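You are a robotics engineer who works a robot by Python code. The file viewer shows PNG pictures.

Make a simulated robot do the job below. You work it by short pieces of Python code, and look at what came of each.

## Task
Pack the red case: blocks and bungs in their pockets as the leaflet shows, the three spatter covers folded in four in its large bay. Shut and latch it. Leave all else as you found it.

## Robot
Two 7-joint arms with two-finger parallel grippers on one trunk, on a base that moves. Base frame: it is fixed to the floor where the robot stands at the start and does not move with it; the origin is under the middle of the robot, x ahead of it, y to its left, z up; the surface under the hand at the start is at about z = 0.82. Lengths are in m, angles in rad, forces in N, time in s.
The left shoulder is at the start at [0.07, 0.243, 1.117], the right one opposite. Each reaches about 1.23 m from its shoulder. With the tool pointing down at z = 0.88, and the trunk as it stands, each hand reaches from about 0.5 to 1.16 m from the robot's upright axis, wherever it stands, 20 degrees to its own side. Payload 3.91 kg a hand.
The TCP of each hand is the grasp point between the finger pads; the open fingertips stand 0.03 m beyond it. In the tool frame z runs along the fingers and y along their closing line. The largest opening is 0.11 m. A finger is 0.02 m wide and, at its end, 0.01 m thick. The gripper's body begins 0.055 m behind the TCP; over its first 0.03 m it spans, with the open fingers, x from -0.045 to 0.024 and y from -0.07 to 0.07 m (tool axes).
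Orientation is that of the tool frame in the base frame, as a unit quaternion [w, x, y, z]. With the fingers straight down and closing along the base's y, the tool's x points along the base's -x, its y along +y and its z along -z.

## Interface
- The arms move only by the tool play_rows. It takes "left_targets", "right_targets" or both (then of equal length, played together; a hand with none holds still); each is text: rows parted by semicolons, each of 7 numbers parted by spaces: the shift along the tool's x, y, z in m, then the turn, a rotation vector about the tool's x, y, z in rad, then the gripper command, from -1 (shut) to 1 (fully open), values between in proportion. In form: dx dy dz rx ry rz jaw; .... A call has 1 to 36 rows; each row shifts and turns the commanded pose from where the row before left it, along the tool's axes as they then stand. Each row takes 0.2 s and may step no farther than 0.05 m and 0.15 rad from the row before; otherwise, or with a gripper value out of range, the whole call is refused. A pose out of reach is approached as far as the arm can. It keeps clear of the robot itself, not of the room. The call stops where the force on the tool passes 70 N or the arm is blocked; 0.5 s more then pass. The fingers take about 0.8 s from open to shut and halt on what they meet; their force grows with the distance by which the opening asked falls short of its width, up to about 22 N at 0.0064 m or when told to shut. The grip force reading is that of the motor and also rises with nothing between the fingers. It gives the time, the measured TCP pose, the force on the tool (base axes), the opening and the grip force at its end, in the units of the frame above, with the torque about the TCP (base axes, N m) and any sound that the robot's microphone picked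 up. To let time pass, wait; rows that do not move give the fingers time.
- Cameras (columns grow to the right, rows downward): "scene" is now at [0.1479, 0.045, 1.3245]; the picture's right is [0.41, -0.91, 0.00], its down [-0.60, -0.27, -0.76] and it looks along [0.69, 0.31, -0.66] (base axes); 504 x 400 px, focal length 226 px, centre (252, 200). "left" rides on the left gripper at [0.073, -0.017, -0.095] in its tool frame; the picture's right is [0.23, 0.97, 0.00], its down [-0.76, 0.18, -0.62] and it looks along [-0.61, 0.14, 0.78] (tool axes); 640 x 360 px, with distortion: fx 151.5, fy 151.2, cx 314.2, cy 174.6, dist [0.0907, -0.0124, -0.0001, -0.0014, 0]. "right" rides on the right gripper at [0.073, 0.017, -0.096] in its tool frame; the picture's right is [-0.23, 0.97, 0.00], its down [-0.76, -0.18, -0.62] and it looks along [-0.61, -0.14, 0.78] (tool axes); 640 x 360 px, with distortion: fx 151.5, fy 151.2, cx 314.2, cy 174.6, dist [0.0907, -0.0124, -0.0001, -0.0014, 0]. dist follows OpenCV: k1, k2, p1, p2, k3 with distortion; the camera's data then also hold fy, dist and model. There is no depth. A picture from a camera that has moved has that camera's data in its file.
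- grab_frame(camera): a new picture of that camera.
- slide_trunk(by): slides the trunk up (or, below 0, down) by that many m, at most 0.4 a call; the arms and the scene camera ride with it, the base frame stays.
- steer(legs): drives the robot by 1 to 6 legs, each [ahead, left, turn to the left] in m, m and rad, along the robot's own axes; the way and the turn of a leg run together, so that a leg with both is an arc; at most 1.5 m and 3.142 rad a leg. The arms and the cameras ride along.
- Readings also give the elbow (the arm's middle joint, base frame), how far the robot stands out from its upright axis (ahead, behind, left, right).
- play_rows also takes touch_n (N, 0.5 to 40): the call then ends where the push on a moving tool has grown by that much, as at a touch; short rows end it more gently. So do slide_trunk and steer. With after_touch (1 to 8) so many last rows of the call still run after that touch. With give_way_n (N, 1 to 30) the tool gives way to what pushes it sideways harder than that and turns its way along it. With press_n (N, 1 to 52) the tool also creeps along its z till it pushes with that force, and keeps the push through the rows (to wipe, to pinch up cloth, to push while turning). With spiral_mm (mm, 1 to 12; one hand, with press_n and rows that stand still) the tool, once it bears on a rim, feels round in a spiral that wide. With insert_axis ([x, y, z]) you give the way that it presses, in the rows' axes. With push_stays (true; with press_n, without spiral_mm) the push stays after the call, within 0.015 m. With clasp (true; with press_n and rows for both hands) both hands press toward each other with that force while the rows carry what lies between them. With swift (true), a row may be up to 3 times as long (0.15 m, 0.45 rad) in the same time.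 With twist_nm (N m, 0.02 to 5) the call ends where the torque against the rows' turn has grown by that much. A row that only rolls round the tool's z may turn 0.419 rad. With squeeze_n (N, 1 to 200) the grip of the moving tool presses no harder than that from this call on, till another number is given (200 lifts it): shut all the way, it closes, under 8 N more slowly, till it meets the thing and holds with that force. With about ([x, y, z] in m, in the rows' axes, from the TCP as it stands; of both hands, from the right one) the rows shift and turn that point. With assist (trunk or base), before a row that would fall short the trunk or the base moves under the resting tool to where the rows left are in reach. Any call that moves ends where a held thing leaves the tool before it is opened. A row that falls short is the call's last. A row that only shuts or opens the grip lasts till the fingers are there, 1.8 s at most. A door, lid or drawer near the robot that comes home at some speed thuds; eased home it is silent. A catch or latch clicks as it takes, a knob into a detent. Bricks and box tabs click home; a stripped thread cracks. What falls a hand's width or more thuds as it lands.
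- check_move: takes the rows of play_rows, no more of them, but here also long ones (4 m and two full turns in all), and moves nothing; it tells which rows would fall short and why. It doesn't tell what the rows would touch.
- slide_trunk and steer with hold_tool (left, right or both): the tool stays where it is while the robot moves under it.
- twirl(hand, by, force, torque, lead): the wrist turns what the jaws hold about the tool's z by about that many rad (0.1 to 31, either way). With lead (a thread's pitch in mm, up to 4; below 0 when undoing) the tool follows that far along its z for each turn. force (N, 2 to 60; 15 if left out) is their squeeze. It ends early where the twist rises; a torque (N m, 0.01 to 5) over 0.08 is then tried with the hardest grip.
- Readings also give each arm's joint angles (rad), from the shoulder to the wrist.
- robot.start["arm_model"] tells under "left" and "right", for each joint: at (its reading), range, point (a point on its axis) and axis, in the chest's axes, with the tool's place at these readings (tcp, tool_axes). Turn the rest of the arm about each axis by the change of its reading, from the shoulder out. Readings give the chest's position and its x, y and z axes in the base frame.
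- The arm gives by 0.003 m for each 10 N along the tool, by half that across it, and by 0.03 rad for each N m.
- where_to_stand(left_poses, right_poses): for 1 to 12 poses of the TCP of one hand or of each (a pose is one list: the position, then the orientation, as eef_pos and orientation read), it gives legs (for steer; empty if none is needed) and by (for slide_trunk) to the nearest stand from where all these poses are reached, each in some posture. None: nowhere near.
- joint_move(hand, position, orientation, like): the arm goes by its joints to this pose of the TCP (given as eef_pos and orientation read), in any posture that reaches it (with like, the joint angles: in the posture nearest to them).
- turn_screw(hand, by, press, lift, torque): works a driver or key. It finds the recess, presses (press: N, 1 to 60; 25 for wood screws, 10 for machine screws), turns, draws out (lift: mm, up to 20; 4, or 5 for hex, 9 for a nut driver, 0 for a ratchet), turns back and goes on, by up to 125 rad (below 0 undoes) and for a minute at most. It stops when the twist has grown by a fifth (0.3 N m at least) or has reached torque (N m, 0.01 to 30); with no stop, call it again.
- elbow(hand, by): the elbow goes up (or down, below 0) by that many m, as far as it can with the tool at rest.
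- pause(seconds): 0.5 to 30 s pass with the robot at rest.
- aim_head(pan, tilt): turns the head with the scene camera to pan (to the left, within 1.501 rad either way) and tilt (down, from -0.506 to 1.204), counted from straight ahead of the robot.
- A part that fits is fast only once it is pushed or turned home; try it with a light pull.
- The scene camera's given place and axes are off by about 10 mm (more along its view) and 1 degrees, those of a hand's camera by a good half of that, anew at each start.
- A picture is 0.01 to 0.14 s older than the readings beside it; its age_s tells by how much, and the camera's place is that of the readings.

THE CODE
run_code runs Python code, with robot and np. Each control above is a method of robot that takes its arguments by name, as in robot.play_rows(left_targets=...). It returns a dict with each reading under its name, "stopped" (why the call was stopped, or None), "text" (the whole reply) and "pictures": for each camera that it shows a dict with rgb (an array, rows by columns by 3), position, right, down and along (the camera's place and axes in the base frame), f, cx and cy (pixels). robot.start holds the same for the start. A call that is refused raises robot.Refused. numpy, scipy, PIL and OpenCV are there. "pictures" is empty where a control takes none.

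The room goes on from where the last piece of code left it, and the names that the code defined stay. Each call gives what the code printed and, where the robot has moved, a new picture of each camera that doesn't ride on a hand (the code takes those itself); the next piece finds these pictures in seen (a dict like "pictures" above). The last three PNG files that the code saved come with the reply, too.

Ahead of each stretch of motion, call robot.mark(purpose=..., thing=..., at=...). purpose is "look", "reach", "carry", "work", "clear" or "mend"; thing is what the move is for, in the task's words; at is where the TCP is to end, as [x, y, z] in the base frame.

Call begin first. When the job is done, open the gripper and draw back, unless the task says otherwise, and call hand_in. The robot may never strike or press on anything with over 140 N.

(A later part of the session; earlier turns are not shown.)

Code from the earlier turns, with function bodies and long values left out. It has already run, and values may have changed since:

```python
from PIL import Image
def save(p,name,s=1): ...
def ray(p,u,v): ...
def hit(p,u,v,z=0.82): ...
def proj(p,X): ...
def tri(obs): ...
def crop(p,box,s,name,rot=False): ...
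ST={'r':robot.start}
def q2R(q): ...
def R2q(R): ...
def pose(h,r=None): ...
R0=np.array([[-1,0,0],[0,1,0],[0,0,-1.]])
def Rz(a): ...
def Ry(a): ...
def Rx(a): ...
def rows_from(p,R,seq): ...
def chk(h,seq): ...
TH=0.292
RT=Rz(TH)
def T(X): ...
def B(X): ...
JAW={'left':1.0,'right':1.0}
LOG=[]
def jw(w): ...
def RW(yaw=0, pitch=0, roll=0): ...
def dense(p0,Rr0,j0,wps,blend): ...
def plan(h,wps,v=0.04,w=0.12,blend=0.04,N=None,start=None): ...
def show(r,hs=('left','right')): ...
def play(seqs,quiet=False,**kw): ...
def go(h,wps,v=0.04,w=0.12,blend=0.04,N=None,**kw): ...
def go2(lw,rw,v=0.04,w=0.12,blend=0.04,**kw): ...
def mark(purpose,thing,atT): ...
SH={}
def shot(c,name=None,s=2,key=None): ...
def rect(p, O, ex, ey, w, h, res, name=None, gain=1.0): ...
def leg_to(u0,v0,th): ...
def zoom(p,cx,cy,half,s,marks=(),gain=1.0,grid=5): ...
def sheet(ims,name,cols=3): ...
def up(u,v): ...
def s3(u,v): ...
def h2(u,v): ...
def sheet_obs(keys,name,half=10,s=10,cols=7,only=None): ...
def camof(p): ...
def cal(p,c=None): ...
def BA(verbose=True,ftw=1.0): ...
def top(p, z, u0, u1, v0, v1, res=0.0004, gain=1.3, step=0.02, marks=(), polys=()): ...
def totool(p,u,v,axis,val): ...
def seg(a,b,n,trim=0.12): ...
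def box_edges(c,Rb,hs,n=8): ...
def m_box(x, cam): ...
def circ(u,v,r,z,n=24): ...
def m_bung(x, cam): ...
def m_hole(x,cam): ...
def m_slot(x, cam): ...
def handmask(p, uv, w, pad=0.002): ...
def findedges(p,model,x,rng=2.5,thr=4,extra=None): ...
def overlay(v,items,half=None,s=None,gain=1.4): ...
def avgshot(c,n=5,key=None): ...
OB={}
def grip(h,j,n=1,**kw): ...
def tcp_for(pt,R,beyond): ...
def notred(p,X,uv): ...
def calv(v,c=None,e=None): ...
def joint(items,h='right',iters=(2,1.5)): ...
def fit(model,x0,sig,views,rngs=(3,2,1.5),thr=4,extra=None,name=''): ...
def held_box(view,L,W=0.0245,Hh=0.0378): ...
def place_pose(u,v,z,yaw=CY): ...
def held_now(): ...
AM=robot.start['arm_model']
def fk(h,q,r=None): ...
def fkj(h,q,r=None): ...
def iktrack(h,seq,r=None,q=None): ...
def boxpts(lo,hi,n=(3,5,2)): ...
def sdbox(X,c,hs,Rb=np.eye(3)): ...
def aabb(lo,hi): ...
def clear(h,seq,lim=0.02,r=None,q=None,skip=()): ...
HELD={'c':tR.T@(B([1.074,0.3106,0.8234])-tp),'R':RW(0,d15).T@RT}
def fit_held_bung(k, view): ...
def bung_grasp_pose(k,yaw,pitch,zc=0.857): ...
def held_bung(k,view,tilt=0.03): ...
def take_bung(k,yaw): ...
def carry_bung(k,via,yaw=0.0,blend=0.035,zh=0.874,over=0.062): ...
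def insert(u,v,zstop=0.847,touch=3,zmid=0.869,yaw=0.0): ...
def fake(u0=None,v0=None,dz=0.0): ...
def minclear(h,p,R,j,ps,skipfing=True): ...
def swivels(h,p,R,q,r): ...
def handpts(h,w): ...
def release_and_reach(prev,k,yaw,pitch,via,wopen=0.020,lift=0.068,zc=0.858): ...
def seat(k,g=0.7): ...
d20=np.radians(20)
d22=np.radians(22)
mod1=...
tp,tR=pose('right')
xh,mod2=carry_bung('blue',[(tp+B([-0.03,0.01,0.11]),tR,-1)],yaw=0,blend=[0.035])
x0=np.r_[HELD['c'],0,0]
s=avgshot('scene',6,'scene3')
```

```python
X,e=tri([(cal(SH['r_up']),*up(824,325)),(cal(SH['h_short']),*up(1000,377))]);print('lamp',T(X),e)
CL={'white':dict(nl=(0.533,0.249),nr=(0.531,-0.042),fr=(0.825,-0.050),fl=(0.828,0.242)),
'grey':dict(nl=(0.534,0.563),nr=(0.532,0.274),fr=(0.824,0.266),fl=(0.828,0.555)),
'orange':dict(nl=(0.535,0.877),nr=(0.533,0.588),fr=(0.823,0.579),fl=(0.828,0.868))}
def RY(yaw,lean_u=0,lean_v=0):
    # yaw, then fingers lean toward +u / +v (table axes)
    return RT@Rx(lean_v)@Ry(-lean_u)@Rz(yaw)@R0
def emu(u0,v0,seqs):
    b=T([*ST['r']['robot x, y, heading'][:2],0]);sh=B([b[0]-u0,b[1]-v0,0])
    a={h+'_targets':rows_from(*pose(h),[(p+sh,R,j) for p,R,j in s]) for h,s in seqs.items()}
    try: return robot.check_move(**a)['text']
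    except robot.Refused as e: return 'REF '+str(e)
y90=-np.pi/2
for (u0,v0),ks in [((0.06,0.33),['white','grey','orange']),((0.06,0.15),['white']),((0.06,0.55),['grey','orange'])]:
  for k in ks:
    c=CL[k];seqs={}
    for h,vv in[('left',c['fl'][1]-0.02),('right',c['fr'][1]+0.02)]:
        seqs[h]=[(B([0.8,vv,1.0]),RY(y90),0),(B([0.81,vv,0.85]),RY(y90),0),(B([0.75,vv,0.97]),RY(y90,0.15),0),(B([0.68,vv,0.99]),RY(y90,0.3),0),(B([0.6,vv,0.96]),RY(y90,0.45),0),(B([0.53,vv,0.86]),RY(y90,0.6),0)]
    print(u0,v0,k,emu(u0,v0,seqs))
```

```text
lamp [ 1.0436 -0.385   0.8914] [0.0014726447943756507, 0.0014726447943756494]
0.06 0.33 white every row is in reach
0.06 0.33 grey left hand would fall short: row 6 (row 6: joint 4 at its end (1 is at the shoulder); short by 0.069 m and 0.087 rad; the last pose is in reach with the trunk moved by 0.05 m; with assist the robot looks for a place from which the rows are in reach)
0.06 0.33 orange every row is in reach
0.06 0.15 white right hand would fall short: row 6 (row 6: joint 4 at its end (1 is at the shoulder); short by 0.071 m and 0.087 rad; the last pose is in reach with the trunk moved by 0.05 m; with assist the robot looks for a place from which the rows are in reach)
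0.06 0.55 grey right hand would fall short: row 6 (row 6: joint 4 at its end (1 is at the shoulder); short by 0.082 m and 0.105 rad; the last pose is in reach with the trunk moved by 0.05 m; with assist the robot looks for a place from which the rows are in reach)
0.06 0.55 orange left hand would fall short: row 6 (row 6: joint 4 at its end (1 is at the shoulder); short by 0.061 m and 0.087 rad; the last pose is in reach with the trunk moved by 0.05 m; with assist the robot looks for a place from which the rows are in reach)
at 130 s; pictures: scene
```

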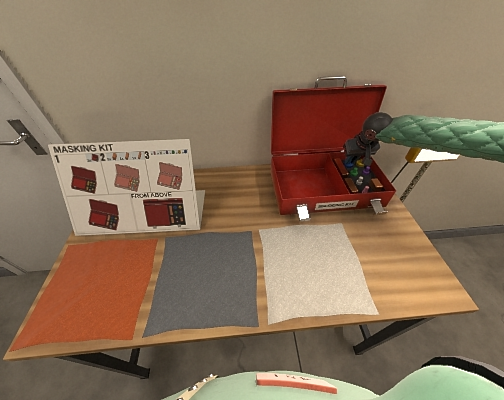

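```python
mark('clear','blue bung',T(pose('right')[0])+[-0.03,0,0.08])
r=grip('right',jw(0.02),quiet=True)
tp,tR=pose('right')
r=go('right',[(tp+[0,0,0.035],tR,jw(0.024)),(tp+B([-0.03,0,0.085]),tR,jw(0.03))],blend=0.02,quiet=True)
mark('reach','white spatter cover',[0.805,-0.034,0.852])
r=robot.steer(legs=[leg_to(0.03,0.34,TH)]);ST['r']=r;show(r);print(T([*r['robot x, y, heading'][:2],0]),r['robot x, y, heading'])
p=avgshot('right',5,'packed');crop(p,(0,0,640,360),2.2,'a.png',True)
s=avgshot('scene',4,'scene4')
W0=0.03
c=CL['white']
pl=np.array([c['fl'][0]-0.011-W0/2,c['fl'][1]-0.018,0.858]);pr=np.array([c['fr'][0]-0.011-W0/2,c['fr'][1]+0.016,0.858])
lw=[(B([0.62,0.55,1.05]),RY(-0.9,0.2),jw(W0)),(B(pl+[-0.02,0.02,0.07]),RY(y90),jw(W0)),(B(pl),RY(y90),jw(W0))]
rw=[(B(pr+[0.0,-0.01,0.085]),RY(y90),jw(W0)),(B(pr),RY(y90),jw(W0))]
sl=plan('left',lw,v=0.047,blend=[0.15,0.03]);sr=plan('right',rw,blend=0.03,N=len(sl))
clear('left',sl,0.03);clear('right',sr,0.03)
print(robot.check_move(left_targets=rows_from(*pose('left'),sl),right_targets=rows_from(*pose('right'),sr))['text'])
```

```text
left T [0.5995 1.1814 1.1819] z-axis [ 0.6777  0.1986 -0.708 ] y [-0.2766  0.961   0.0048] F [0.46   0.4882 0.5   ] w 0.1099 gf 0.0 q [-0.705, 1.183, 1.096, 1.897, 1.185, -1.223, 0.257]
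right T [ 0.8234 -0.131   0.9919] z-axis [ 0.3765 -0.0075 -0.9264] y [0.02   0.9998 0.    ] F [ 0.7091  0.6222 -0.3   ] w 0.0283 gf 0.0 q [1.501, 1.192, -1.665, 1.822, -1.894, 1.117, -2.416]
stopped: None | clock: 134.8
[0.0285 0.342  0.    ] [-0.0712, 0.3357, 0.283]
left 25 rows; near: {('fing', 'table'): (0.0076, 24)} ik err 0.5649 elbow [0.5382 0.8475 1.4416] q [-1.15  2.57  0.94  1.7   1.71 -0.92 -0.16]
right 25 rows; near: {('body', 'c_front'): (0.0267, 24), ('body', 'c_div'): (0.0282, 24), ('fing', 'table'): (0.0076, 24)} ik err 0.0000 elbow [ 0.4108 -0.3341  1.1856] q [ 1.33  0.98 -1.65  1.7  -1.74  1.32 -0.83]
left hand would fall short: row 18, 19, 20, 21, 22, 23, 24, 25 (row 18: joint 1, 2 at its end (1 is at the shoulder); short by 0.007 m and 0.017 rad; another posture of the arm reaches the last pose; with assist the robot looks for a place from which the rows are in reach)
at 135 s; pictures: scene, a.png
```

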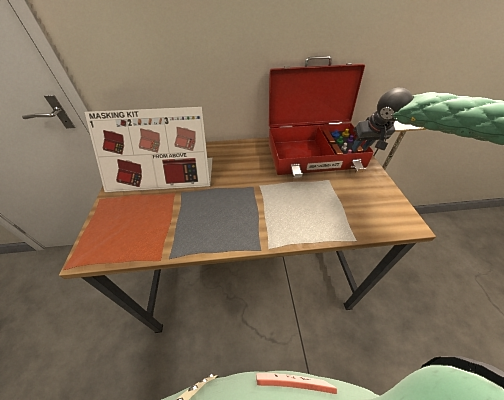

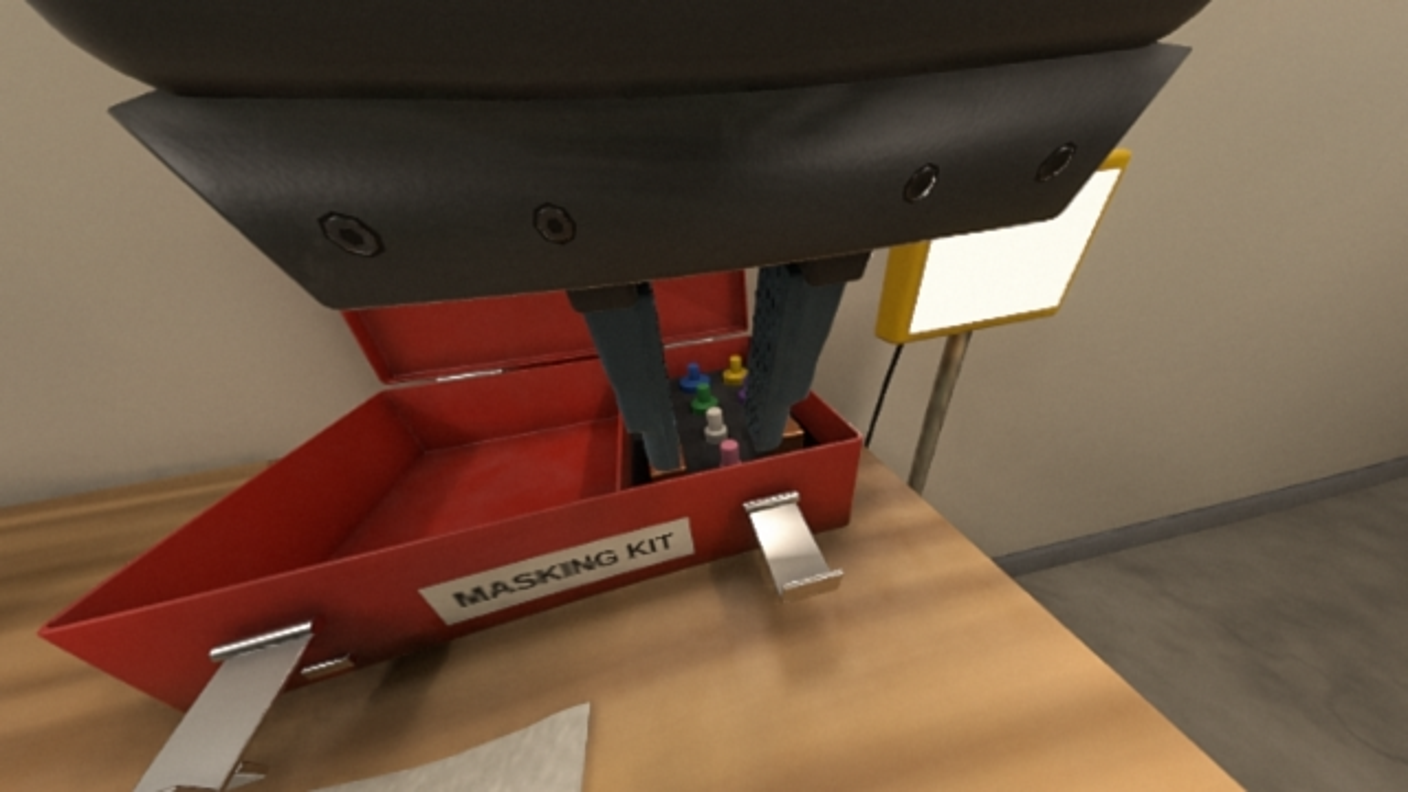

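```python
for nm,lw_ in {'straight':[(B(pl+[-0.02,0.02,0.09]),RY(y90),jw(W0)),(B(pl),RY(y90),jw(W0))],
  'far':[(B([0.74,0.8,1.12]),RY(-0.5,0.2),0),(B(pl+[-0.02,0.02,0.09]),RY(y90),jw(W0)),(B(pl),RY(y90),jw(W0))],
  'low':[(B([0.6,0.9,0.93]),RY(-0.5,0.0),0),(B(pl+[-0.05,0.05,0.07]),RY(y90),jw(W0)),(B(pl),RY(y90),jw(W0))],
  'low2':[(B([0.72,0.95,0.95]),RY(-0.5,0.3),0),(B(pl+[-0.05,0.05,0.07]),RY(y90),jw(W0)),(B(pl),RY(y90),jw(W0))]}.items():
    sl=plan('left',lw_,v=0.047,blend=0.05);print(nm,len(sl),chk('left',sl));clear('left',sl,0.03)
rng_=np.random.default_rng(0);lim=np.array(AM['left']['range']);sol=[]
for i in range(60):
    q=np.array([1.3,0.6,rng_.uniform(-2.5,2.5),1.8,rng_.uniform(-2.8,2.8),rng_.uniform(-2,2),rng_.uniform(-3,3)])
    for _ in range(4): q,ps,e=iktrack('left',[(B(pl+[0,0,0.08]),RY(y90),0)],None,q)[0]
    if e<1e-3: sol.append((q.round(2),T(ps[3]).round(2)))
for s_ in sol[:25]:print(*s_)
```

```text
straight 25 left hand would fall short: row 18, 19, 20, 21, 22, 23, 24, 25 (row 18: joint 1, 2 at its end (1 is at the shoulder); short by 0.005 m and 0.017 rad; another posture of the arm reaches the last pose; with assist the robot looks for a place from which the rows are in reach)
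left 25 rows; near: {('fing', 'table'): (0.0076, 24)} ik err 0.5649 elbow [0.5382 0.8475 1.4416] q [-1.15  2.57  0.94  1.7   1.71 -0.92 -0.16]
far 25 left hand would fall short: row 18, 19, 20, 21, 22, 23, 24, 25 (row 18: joint 1, 2 at its end (1 is at the shoulder); short by 0.021 m and 0.035 rad; another posture of the arm reaches the last pose; with assist the robot looks for a place from which the rows are in reach)
left 25 rows; near: {('fing', 'table'): (0.0076, 24)} ik err 0.5649 elbow [0.5382 0.8475 1.4416] q [-1.15  2.57  0.94  1.7   1.71 -0.92 -0.16]
low 27 left hand would fall short: row 20, 21, 22, 23, 24, 25, 26, 27 (row 20: joint 1, 2 at its end (1 is at the shoulder); short by 0.035 m and 0.052 rad; another posture of the arm reaches the last pose; with assist the robot looks for a place from which the rows are in reach)
left 27 rows; near: {('fing', 'table'): (0.0076, 26)} ik err 0.5649 elbow [0.5382 0.8475 1.4416] q [-1.15  2.57  0.94  1.7   1.71 -0.92 -0.16]
low2 26 left hand would fall short: row 19, 20, 21, 22, 23, 24, 25, 26 (row 19: joint 1, 2 at its end (1 is at the shoulder); short by 0.029 m and 0.052 rad; another posture of the arm reaches the last pose; with assist the robot looks for a place from which the rows are in reach)
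left 26 rows; near: {('fing', 'table'): (0.0076, 25)} ik err 0.5649 elbow [0.5382 0.8475 1.4416] q [-1.15  2.57  0.94  1.7   1.71 -0.92 -0.16]
[ 1.53  0.26 -1.77  1.55 -1.6   1.36  2.88] [0.63 0.68 1.24]
[ 0.89  0.1  -0.89  1.55 -2.35  2.01  2.6 ] [0.53 0.61 0.95]
[ 1.25  0.26 -1.4   1.55  1.26 -1.65 -0.32] [0.61 0.68 1.11]
[ 1.23  0.26 -1.37  1.55  1.24 -1.67 -0.32] [0.6  0.68 1.1 ]
[ 0.89  0.1  -0.89  1.55  0.79 -2.01 -0.54] [0.53 0.6  0.95]
[ 1.37  0.27 -1.55  1.55  1.38 -1.53 -0.29] [0.62 0.69 1.16]
[ 1.21  0.26 -1.34  1.55 -1.92  1.69  2.81] [0.6  0.68 1.09]
[ 1.43  0.27 -1.64  1.55  1.44 -1.46 -0.28] [0.62 0.69 1.19]
[ 1.36  0.27 -1.55  1.55 -1.77  1.53  2.85] [0.62 0.69 1.16]
[ 1.1   0.22 -1.19  1.55 -2.04  1.8   2.76] [0.58 0.66 1.04]
[ 2.06 -0.11 -2.57  1.55 -0.73  0.71  2.56] [0.58 0.5  1.49]
[ 1.49  0.27 -1.72  1.55 -1.64  1.4   2.87] [0.63 0.69 1.22]
[ 1.1   0.22 -1.19  1.55  1.09 -1.8  -0.38] [0.58 0.66 1.04]
[ 1.06  0.2  -1.14  1.55  1.04 -1.84 -0.4 ] [0.57 0.66 1.02]
[ 1.69  0.21 -1.99  1.55  1.71 -1.18 -0.28] [0.63 0.66 1.32]
[ 1.59  0.25 -1.85  1.55 -1.54  1.3   2.88] [0.63 0.68 1.27]
[ 1.13  0.23 -1.24  1.55 -2.01  1.76  2.78] [0.59 0.67 1.05]
[ 0.94  0.14 -0.96  1.55  0.87 -1.96 -0.49] [0.55 0.62 0.97]
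[ 1.02  0.19 -1.08  1.55  1.   -1.88 -0.43] [0.57 0.65 1.  ]
[ 1.46  0.27 -1.67  1.55  1.47 -1.43 -0.27] [0.63 0.69 1.21]
[ 1.02  0.18 -1.08  1.55  0.99 -1.88 -0.43] [0.57 0.65 1.  ]
at 135 s; pictures: scene
```

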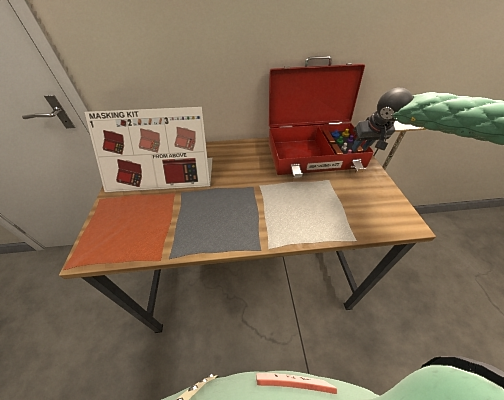

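```python
q0=np.array(ST['r']['left_joint angles'])
for tg in([0.62,0.45,1.05],[0.70,0.33,1.0]):
    q=np.array([1.4,0.3,-1.6,1.6,1.4,-1.5,-0.29])
    for _ in range(4): q,ps,e=iktrack('left',[(B(tg),RY(y90),0)],None,q)[0]
    print(tg,q.round(2),e)
    for t in np.linspace(0,1,9):
        ps,tcp,Rt,J=fkj('left',q0+(q-q0)*t);print('   ',T(tcp).round(2),T(Rt[:,2]).round(2),T(ps[3]).round(2))
```

```text
[0.62, 0.45, 1.05] [ 1.49  0.79 -1.53  2.21  1.52 -1.59 -0.14] 3.115517863530946e-06
    [0.6  1.18 1.18] [ 0.68  0.2  -0.7 ] [0.   1.1  1.13]
    [0.64 1.1  1.11] [ 0.65  0.01 -0.76] [0.04 1.08 1.07]
    [0.68 0.98 1.06] [ 0.59 -0.18 -0.79] [0.1  1.07 1.03]
    [0.72 0.85 1.04] [ 0.5  -0.35 -0.8 ] [0.17 1.05 1.  ]
    [0.73 0.72 1.04] [ 0.37 -0.45 -0.81] [0.25 1.03 1.  ]
    [0.72 0.6  1.05] [ 0.23 -0.48 -0.85] [0.33 1.01 1.03]
    [0.69 0.51 1.06] [ 0.1  -0.41 -0.91] [0.41 0.98 1.07]
    [0.65 0.46 1.06] [ 0.03 -0.24 -0.97] [0.47 0.96 1.15]
    [0.62 0.45 1.05] [-0. -0. -1.] [0.51 0.94 1.24]
[0.7, 0.33, 1.0] [ 1.44  0.52 -1.56  1.94  1.45 -1.56 -0.15] 3.722364548386074e-05
    [0.6  1.18 1.18] [ 0.68  0.2  -0.7 ] [0.   1.1  1.13]
    [0.63 1.12 1.08] [ 0.64  0.02 -0.77] [0.03 1.08 1.06]
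    [0.68 1.01 1.  ] [ 0.57 -0.19 -0.8 ] [0.09 1.05 1.  ]
    [0.73 0.87 0.97] [ 0.47 -0.39 -0.79] [0.17 1.02 0.96]
    [0.77 0.71 0.96] [ 0.33 -0.52 -0.79] [0.27 0.98 0.94]
    [0.78 0.56 0.98] [ 0.17 -0.56 -0.81] [0.37 0.94 0.97]
    [0.76 0.43 1.  ] [ 0.04 -0.48 -0.88] [0.46 0.9  1.02]
    [0.72 0.35 1.01] [-0.03 -0.28 -0.96] [0.53 0.86 1.1 ]
    [0.7  0.33 1.  ] [-0. -0. -1.] [0.58 0.82 1.21]
at 135 s; pictures: none, as the robot has not moved
```

```python
mark('reach','white spatter cover',pl)
r=robot.joint_move(hand='left',position=[float(x) for x in B([0.69,0.32,1.03])],orientation=R2q(RY(y90)),like=[1.46,0.53,-1.55,1.95,1.46,-1.56,-0.15]);ST['r']=r;show(r)
p=avgshot('left',4,'l_white');save(p,'b.png',2)
assert not r['stopped']
lw=[(B(pl+[-0.01,0.005,0.06]),RY(y90),jw(W0)),(B(pl),RY(y90),jw(W0))]
rw=[(B(pr+[0.0,-0.01,0.075]),RY(y90),jw(W0)),(B(pr),RY(y90),jw(W0))]
sr=plan('right',rw,blend=0.03);sl=plan('left',lw,blend=0.03,N=len(sr))
clear('left',sl,0.03);clear('right',sr,0.03)
c_=robot.check_move(left_targets=rows_from(*pose('left'),sl),right_targets=rows_from(*pose('right'),sr))['text'];print(c_)
assert c_.startswith('every')
r=play({'left':sl,'right':sr})
def hands(name='a.png',box=(170,40,470,230),s=2.6,key=None,hs=('left','right')):
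    ims=[]
    for h in hs:
        p=avgshot(h,3,(key+'_'+h) if key else None);im=Image.fromarray(p['rgb']).crop(box);ims.append(im.resize((int(im.width*s),int(im.height*s)),Image.BICUBIC).rotate(180))
    sheet(ims,name,2)
hands(key='w1')
```

```text
left T [0.6896 0.3202 1.0294] z-axis [ 0.0028 -0.0004 -1.    ] y [1.     0.0018 0.0028] F [0.1727 0.5746 0.6   ] w 0.1099 gf 0.0 q [1.478, 0.518, -1.546, 1.976, 1.478, -1.58, -0.105]
right T [ 0.8237 -0.133   0.991 ] z-axis [ 0.3768 -0.006  -0.9263] y [0.0216 0.9998 0.0023] F [ 0.1727  0.5746 -0.3   ] w 0.0283 gf 0.0 q [1.504, 1.199, -1.663, 1.838, -1.901, 1.122, -2.407]
stopped: None | clock: 144.2
left 17 rows; near: {('fing', 'table'): (0.0076, 16)} ik err 0.0001 elbow [0.6192 0.6823 1.1386] q [ 1.33  0.27 -1.64  1.52  1.34 -1.42 -0.29]
right 17 rows; near: {('body', 'c_front'): (0.0267, 16), ('body', 'c_div'): (0.0282, 16), ('fing', 'table'): (0.0076, 16)} ik err 0.0000 elbow [ 0.4146 -0.3404  1.1821] q [ 1.33  0.99 -1.65  1.72 -1.75  1.32 -0.82]
every row is in reach
left T [0.802  0.2242 0.8578] z-axis [-0.008  0.004 -1.   ] y [ 1.     -0.0026 -0.008 ] F [0.1439 0.4788 0.7   ] w 0.029 gf 0.1 q [1.326, 0.269, -1.637, 1.515, 1.337, -1.429, -0.291]
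right T [ 0.7983 -0.0322  0.858 ] z-axis [ 0.0016  0.0012 -1.    ] y [1.     0.0018 0.0016] F [-0.4595  0.5558 -0.6   ] w 0.0283 gf 0.1 q [1.328, 0.988, -1.639, 1.726, -1.759, 1.319, -0.813]
stopped: None | clock: 148.9 / left joints allow a turn about the tool's z of: [2.618, -3.665] / right joints allow a turn about the tool's z of: [3.84, -2.094]
at 149 s; pictures: scene, b.png, a.png
```

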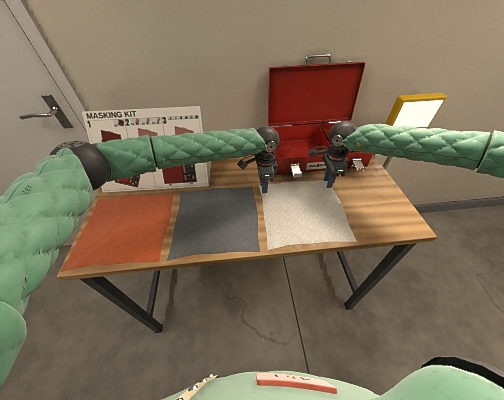

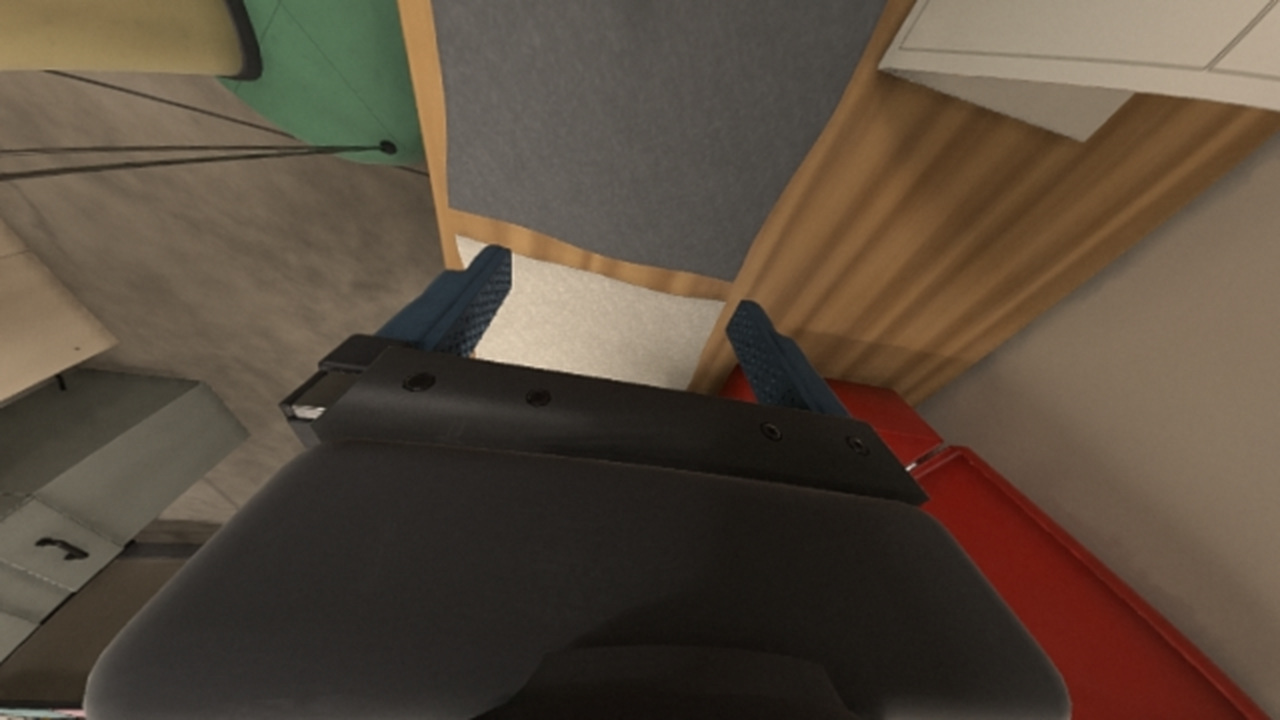

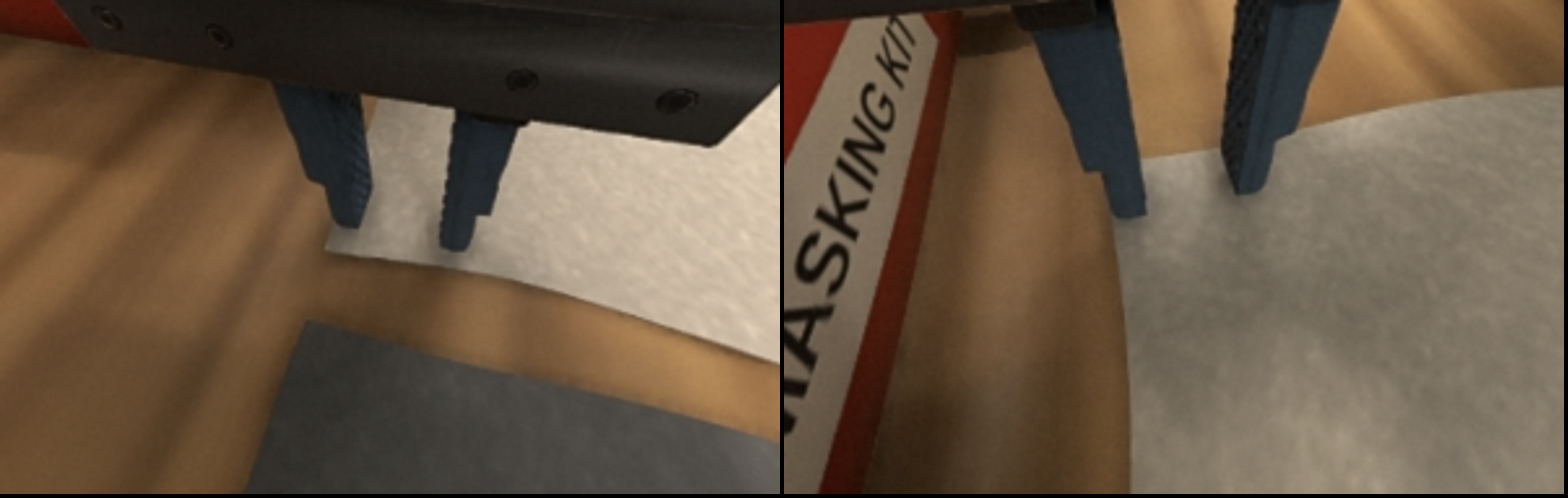

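```python
def still(hs,j,n,**kw):
    a={h+'_targets':'; '.join(['0 0 0 0 0 0 %.4f'%(JAW[h] if j is None else j)]*n) for h in hs}
    r=robot.play_rows(**a,**kw);ST['r']=r;LOG.append(r['text'])
    if j is not None:
        for h in hs:JAW[h]=j
    show(r,hs);return r
LR=('left','right')
mark('work','white spatter cover',pr-[0,0,0.006])
r=still(LR,None,6,press_n=5)
r=still(LR,-1,4,press_n=5)
hands(key='w2',box=(220,60,420,200),s=3.9)
```

```text
left T [0.8022 0.2239 0.8518] z-axis [-0.0052  0.0036 -1.    ] y [ 1.     -0.001  -0.0052] F [0.4988 1.312  3.7   ] w 0.029 gf 0.0 q [1.319, 0.265, -1.639, 1.506, 1.33, -1.424, -0.295]
right T [ 0.7988 -0.0321  0.8517] z-axis [ 0.0028 -0.0004 -1.    ] y [1.     0.0018 0.0028] F [-0.9195  0.0675  5.6   ] w 0.0283 gf 0.1 q [1.319, 0.983, -1.639, 1.717, -1.765, 1.311, -0.817]
stopped: None | clock: 150.2 / left joints allow a turn about the tool's z of: [2.618, -3.665] / right joints allow a turn about the tool's z of: [3.84, -2.094]
left T [0.8019 0.2234 0.8526] z-axis [-0.006 -0.002 -1.   ] y [ 1.    -0.001 -0.006] F [-0.0875 -2.3754  4.5   ] w 0.0046 gf 4.7 q [1.318, 0.267, -1.635, 1.51, 1.33, -1.421, -0.297]
right T [ 0.7988 -0.032   0.8516] z-axis [ 0.0004  0.0028 -1.    ] y [1.     0.0018 0.0004] F [-0.7074  2.5099  6.    ] w 0.0 gf 1.0 q [1.316, 0.983, -1.635, 1.716, -1.761, 1.312, -0.82]
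stopped: None | clock: 156.0 / left joints allow a turn about the tool's z of: [2.618, -3.665] / right joints allow a turn about the tool's z of: [3.84, -2.094]
at 156 s; pictures: scene, a.png
```

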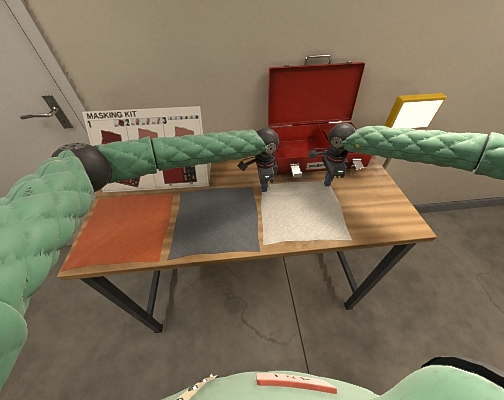

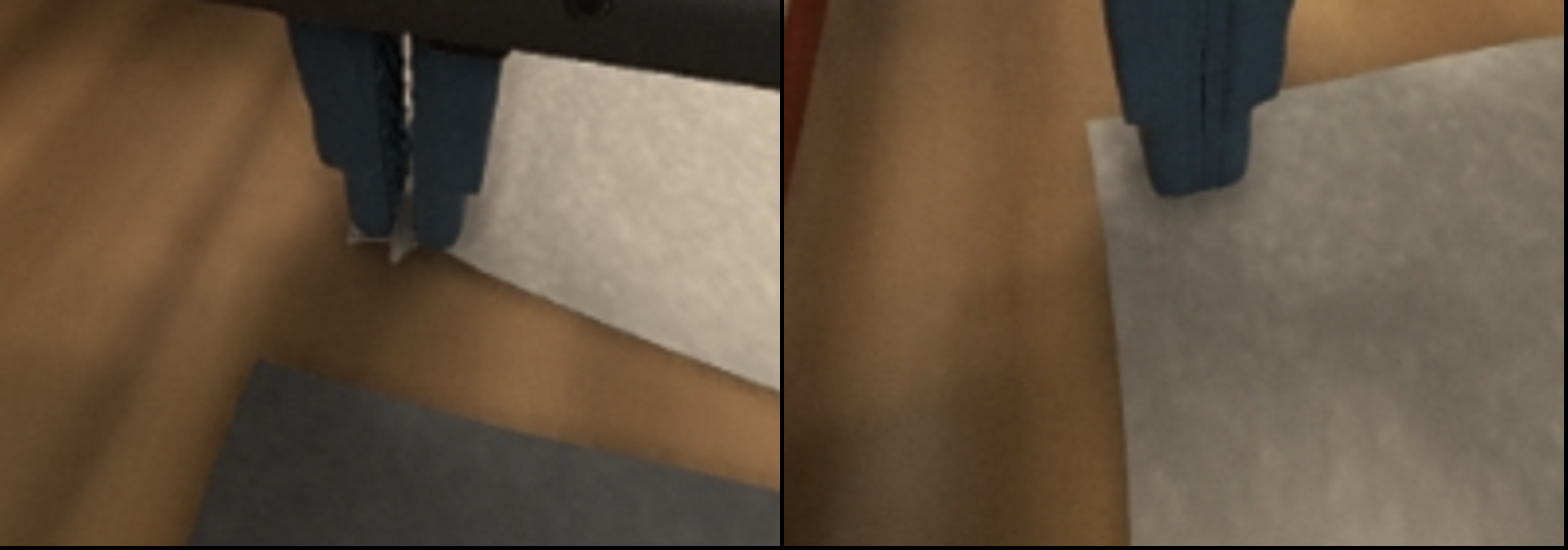

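```python
ims=[]
for v in['w1_right','w2_right']:
    p=SH[v];tp=T(p['tcp'][0]);ims.append(top(p,0.825,0.76,0.86,-0.07,0.03,0.00025,1.3,0.01,polys=[[(tp[0]+s*(p['w']/2+a),tp[1]+b) for a,b in[(0,-.01),(0,.01),(.009,.01),(.009,-.01)]] for s in(-1,1)]))
for v in['w1_left','w2_left']:
    p=SH[v];tp=T(p['tcp'][0]);ims.append(top(p,0.825,0.76,0.86,0.18,0.28,0.00025,1.3,0.01,polys=[[(tp[0]+s*(p['w']/2+a),tp[1]+b) for a,b in[(0,-.01),(0,.01),(.009,.01),(.009,-.01)]] for s in(-1,1)]))
sheet(ims,'a.png',4)
```

```text
at 156 s; pictures: a.png
```

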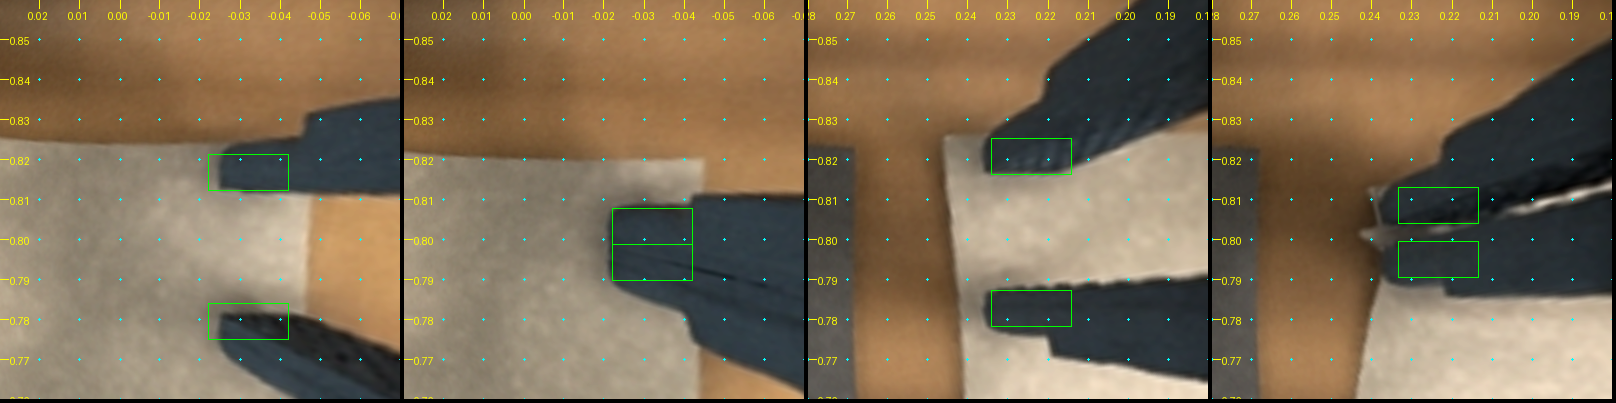

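```python
mark('mend','white spatter cover',[0.789,-0.032,0.852])
tp,tR=pose('right');W1=0.042
r=play({'right':[(B([0.797,-0.031,0.859]),RY(y90),-1),(B([0.793,-0.031,0.859]),RY(y90),jw(W1)),(B([0.790,-0.031,0.858]),RY(y90),jw(W1)),(B([0.789,-0.031,0.857]),RY(y90),jw(W1))]})
r=still(('right',),None,6,press_n=9)
r=still(('right',),-1,1,press_n=9)
show(r)
hands(key='w3',box=(220,60,420,200),s=3.9)
```

```text
right T [ 0.7884 -0.0312  0.8553] z-axis [-0.0032 -0.0024 -1.    ] y [ 1.      0.0018 -0.0032] F [-0.5746  0.1727 -0.4   ] w 0.0423 gf 0.2 q [1.318, 0.997, -1.635, 1.745, -1.768, 1.325, -0.803]
stopped: None | clock: 157.2 / right joints allow a turn about the tool's z of: [3.84, -2.094]
right T [ 0.7886 -0.031   0.8516] z-axis [-0.0016 -0.0012 -1.    ] y [ 1.      0.0018 -0.0016] F [-2.7485  0.9306  8.9   ] w 0.042 gf 0.1 q [1.312, 0.993, -1.635, 1.738, -1.77, 1.318, -0.805]
stopped: None | clock: 158.6 / right joints allow a turn about the tool's z of: [3.84, -2.094]
right T [ 0.7891 -0.0308  0.8516] z-axis [-0.0016 -0.0012 -1.    ] y [ 1.      0.0018 -0.0016] F [-2.3648  1.8595  9.    ] w 0.0049 gf 4.2 q [1.311, 0.993, -1.634, 1.738, -1.772, 1.318, -0.805]
stopped: None | clock: 163.8 / right joints allow a turn about the tool's z of: [3.84, -2.094]
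left T [0.802  0.2241 0.8524] z-axis [-0.0056  0.0008 -1.    ] y [ 1.     -0.001  -0.0056] F [-0.3737 -0.2009  4.5   ] w 0.0038 gf 2.9 q [1.318, 0.267, -1.635, 1.506, 1.33, -1.422, -0.297]
right T [ 0.7891 -0.0308  0.8516] z-axis [-0.0016 -0.0012 -1.    ] y [ 1.      0.0018 -0.0016] F [-2.3648  1.8595  9.    ] w 0.0049 gf 4.2 q [1.311, 0.993, -1.634, 1.738, -1.772, 1.318, -0.805]
stopped: None | clock: 163.8 / right joints allow a turn about the tool's z of: [3.84, -2.094]
at 164 s; pictures: scene, a.png
```

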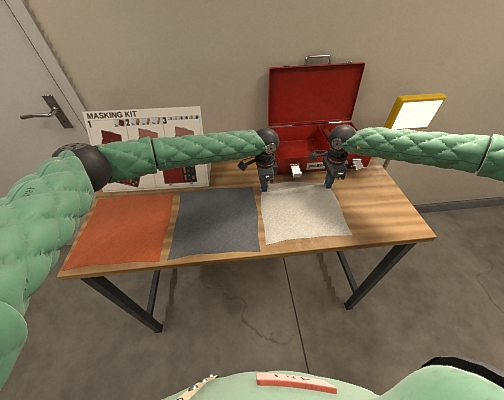

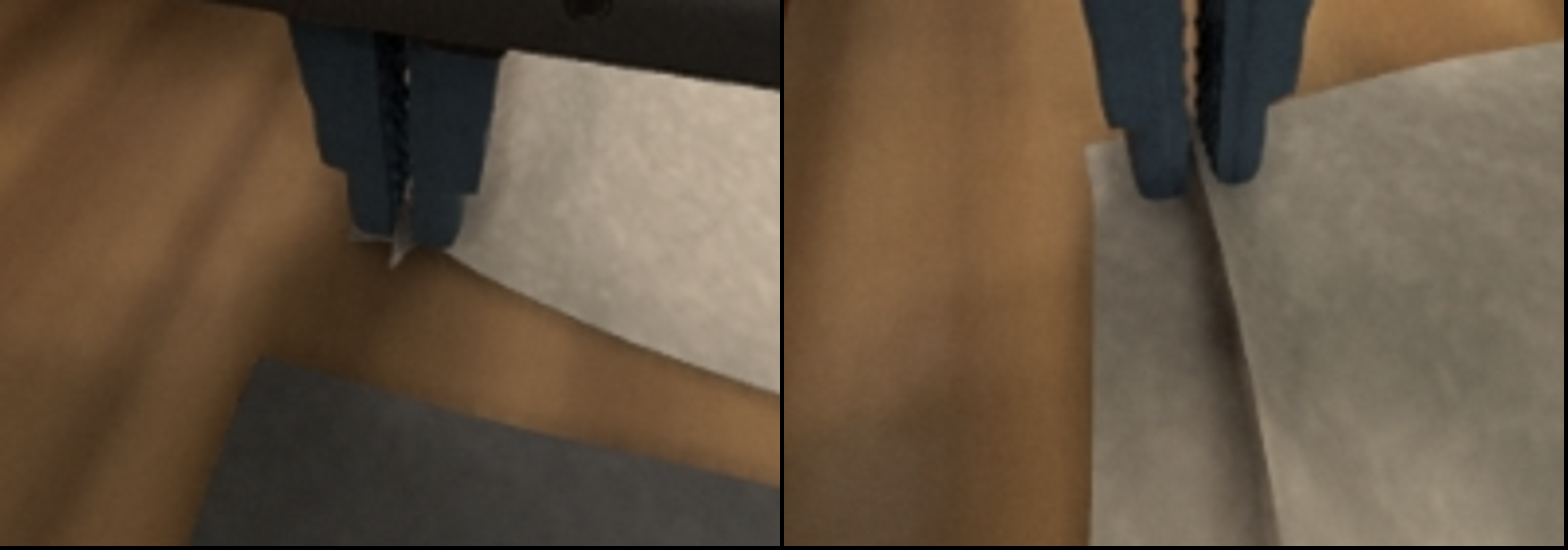

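```python
s=avgshot('scene',4,'scene5');im0=top(s,0.825,0.48,0.90,-0.12,0.32,0.0007,1.0,step=0.04)
TIP=0.0273
def tipw(u,v,z,R,j=-1): return (B([u,v,z])-TIP*R[:,2],R,j)
def tip(h): tp,tR=pose(h);return T(tp+TIP*tR[:,2])
tl,tr_=tip('left'),tip('right');print(tl,tr_)
lw=[tipw(0.785,tl[1]+0.001,0.865,RY(y90,0.08)),tipw(0.74,tl[1]+0.002,0.912,RY(y90,0.25)),tipw(0.692,tl[1]+0.003,0.925,RY(y90,0.42))]
rw=[tipw(0.778,tr_[1],0.86,RY(y90,0.08)),tipw(0.738,tr_[1],0.902,RY(y90,0.25)),tipw(0.692,tr_[1],0.913,RY(y90,0.42))]
mark('work','white spatter cover',[0.56,-0.03,0.86])
r=go2(lw,rw,v=0.02,blend=0.03)
hands(key='w4',box=(120,0,520,260),s=1.95)
s=avgshot('scene',4,'scene6');im=Image.fromarray(s['rgb']).crop((230,130,380,270)).resize((750,700),Image.BICUBIC)
sheet([im0,im],'b.png',2)
```

```text
[0.8018 0.2241 0.8251] [ 0.7891 -0.0308  0.8243]
left T [0.6807 0.2272 0.9475] z-axis [ 0.4067 -0.0028 -0.9135] y [ 0.9135 -0.0011  0.4067] F [ 0.5934 -0.8049  0.4   ] w 0.0024 gf 21.9 q [1.421, 0.344, -1.698, 2.005, 0.942, -1.524, 0.15]
right T [ 0.6806 -0.0306  0.9345] z-axis [ 0.4079 -0.0014 -0.913 ] y [ 0.913  -0.0001  0.4079] F [-0.2386  1.638  -0.2   ] w 0.0028 gf 22.5 q [1.29, 1.265, -1.587, 2.208, -2.192, 1.168, -0.504]
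stopped: None | clock: 166.3 / left joints allow a turn about the tool's z of: [3.665, -3.491] / right joints allow a turn about the tool's z of: [3.665, -2.618]
at 166 s; pictures: scene, a.png, b.png
```

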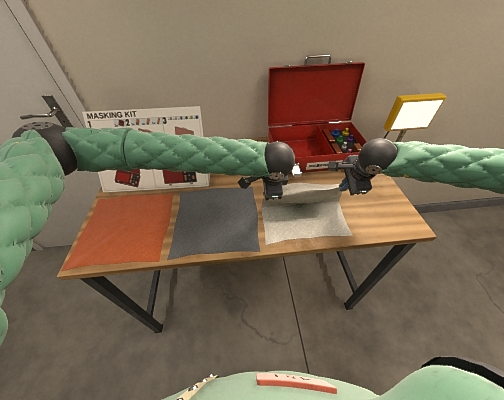

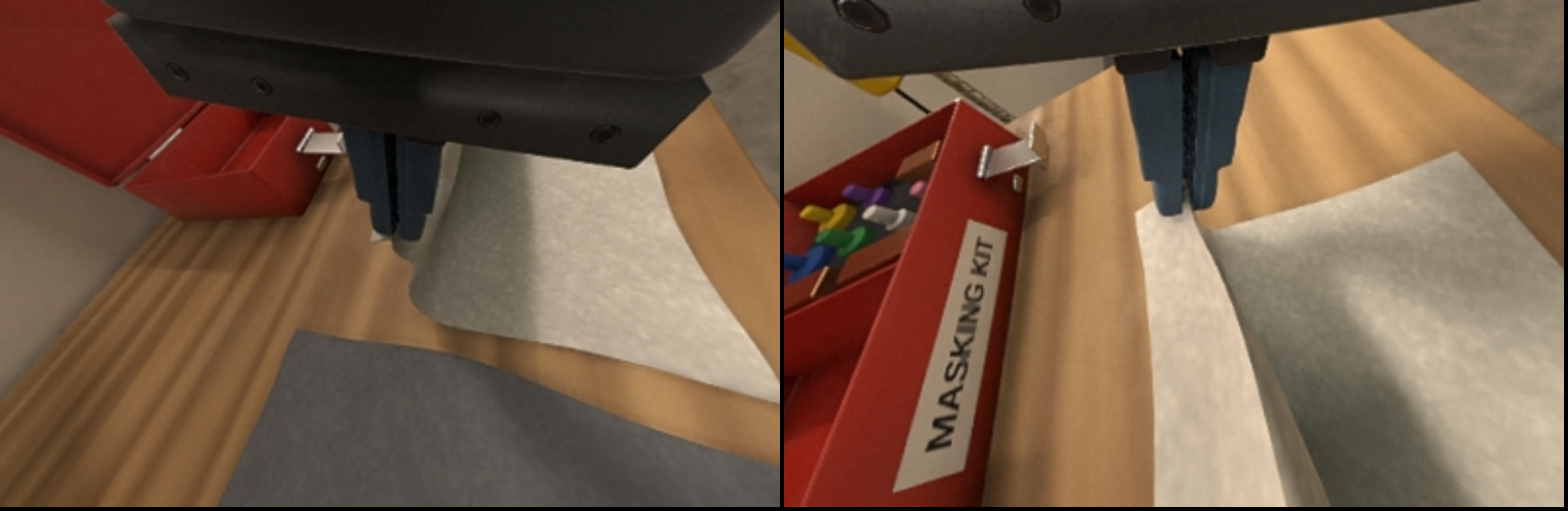

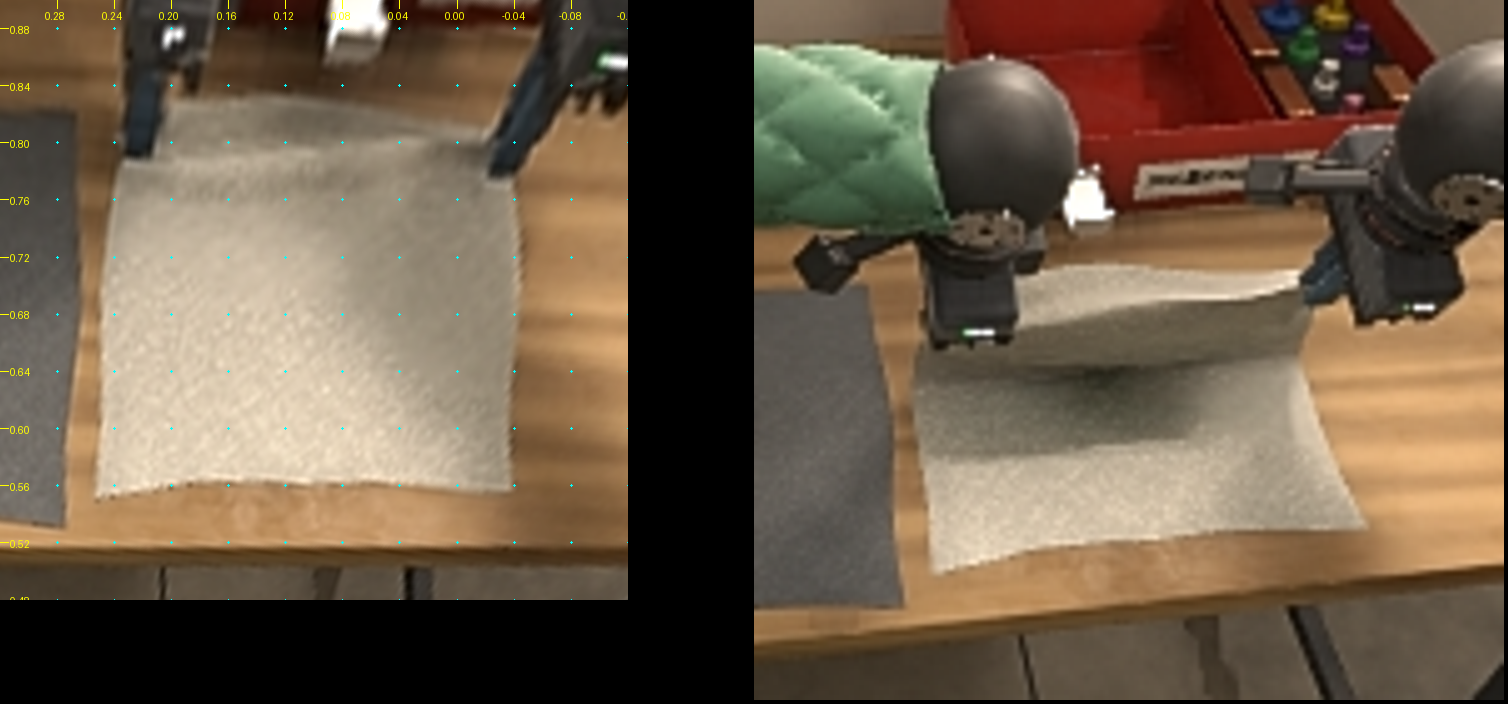

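```python
im0=top(s,0.825,0.50,0.74,-0.10,0.30,0.0005,1.0,step=0.02)
lw=[tipw(0.635,0.231,0.897,RY(y90,0.62)),tipw(0.588,0.234,0.842,RY(y90,0.8))]
rw=[tipw(0.645,-0.027,0.89,RY(y90,0.62)),tipw(0.604,-0.024,0.842,RY(y90,0.8))]
sl=plan('left',lw,v=0.02);sr=plan('right',rw,v=0.02,N=len(sl))
clear('left',sl,0.03);clear('right',sr,0.03)
c_=robot.check_move(left_targets=rows_from(*pose('left'),sl),right_targets=rows_from(*pose('right'),sr))['text'];print(c_)
sheet([im0],'a.png',1)
```

```text
left 9 rows; near: {('fing', 'table'): (0.008, 8)} ik err 0.0000 elbow [0.6153 0.6768 1.1242] q [ 1.32  0.26 -1.96  2.19  0.39 -1.74  0.49]
right 9 rows; near: {('fing', 'table'): (0.008, 8)} ik err 0.1504 elbow [ 0.207  -0.4322  1.1779] q [ 0.95  1.38 -1.61  2.4  -2.86  1.03 -0.07]
every row is in reach
at 166 s; pictures: scene, a.png
```

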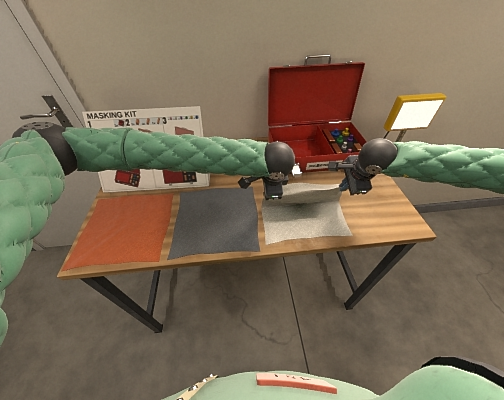

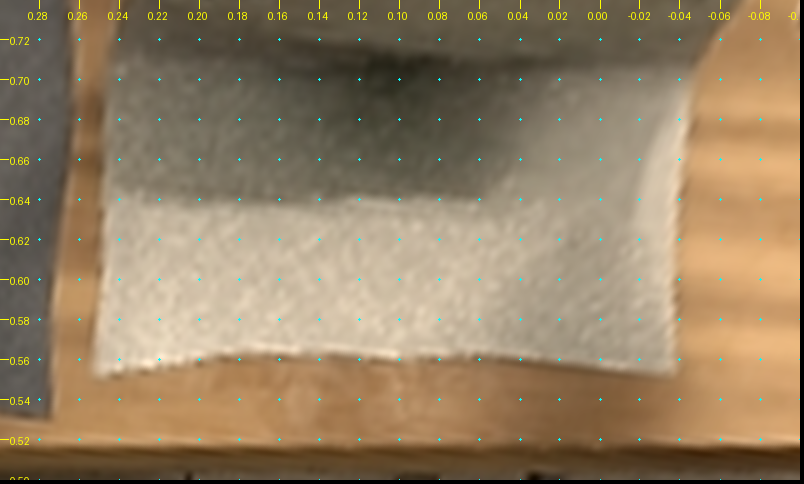

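```python
lw=[tipw(0.635,0.230,0.897,RY(y90,0.56)),tipw(0.587,0.232,0.842,RY(y90,0.7))]
rw=[tipw(0.645,-0.027,0.89,RY(y90,0.56)),tipw(0.601,-0.024,0.842,RY(y90,0.7))]
r=go2(lw,rw,v=0.02)
hands(key='w5',box=(120,0,520,260),s=1.95)
```

```text
left T [0.569  0.2319 0.8619] z-axis [ 0.6445  0.0007 -0.7646] y [ 0.7646 -0.0038  0.6445] F [ 0.7373 -0.3261  0.7   ] w 0.0018 gf 21.9 q [1.325, 0.269, -1.93, 2.176, 0.49, -1.688, 0.459]
right T [ 0.5832 -0.024   0.8624] z-axis [ 0.6429 -0.0011 -0.766 ] y [0.766  0.0028 0.6429] F [-0.1046  1.3889  0.8   ] w 0.0028 gf 21.8 q [1.066, 1.367, -1.691, 2.384, -2.855, 1.026, -0.138]
stopped: None | clock: 168.7 / left joints allow a turn about the tool's z of: [3.142, -4.014] / right joints allow a turn about the tool's z of: [3.316, -2.793]
at 169 s; pictures: scene, a.png
```

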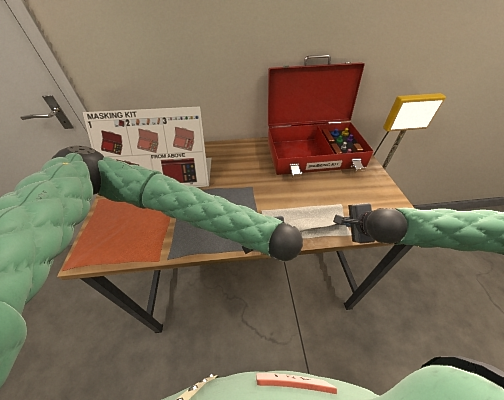

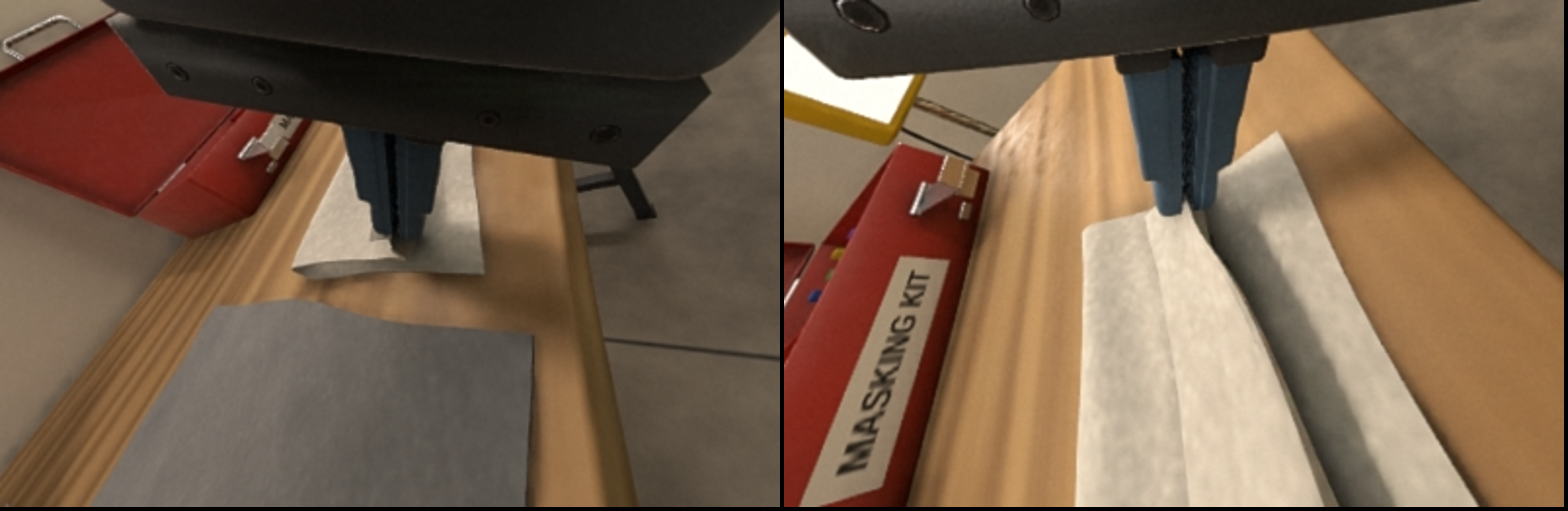

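```python
sheet([top(SH['w5_left'],0.825,0.52,0.72,0.14,0.30,0.0003,1.4,0.02),top(SH['w5_right'],0.825,0.52,0.72,-0.08,0.12,0.0003,1.2,0.02)],'a.png',2)
```

```text
at 169 s; pictures: a.png
```

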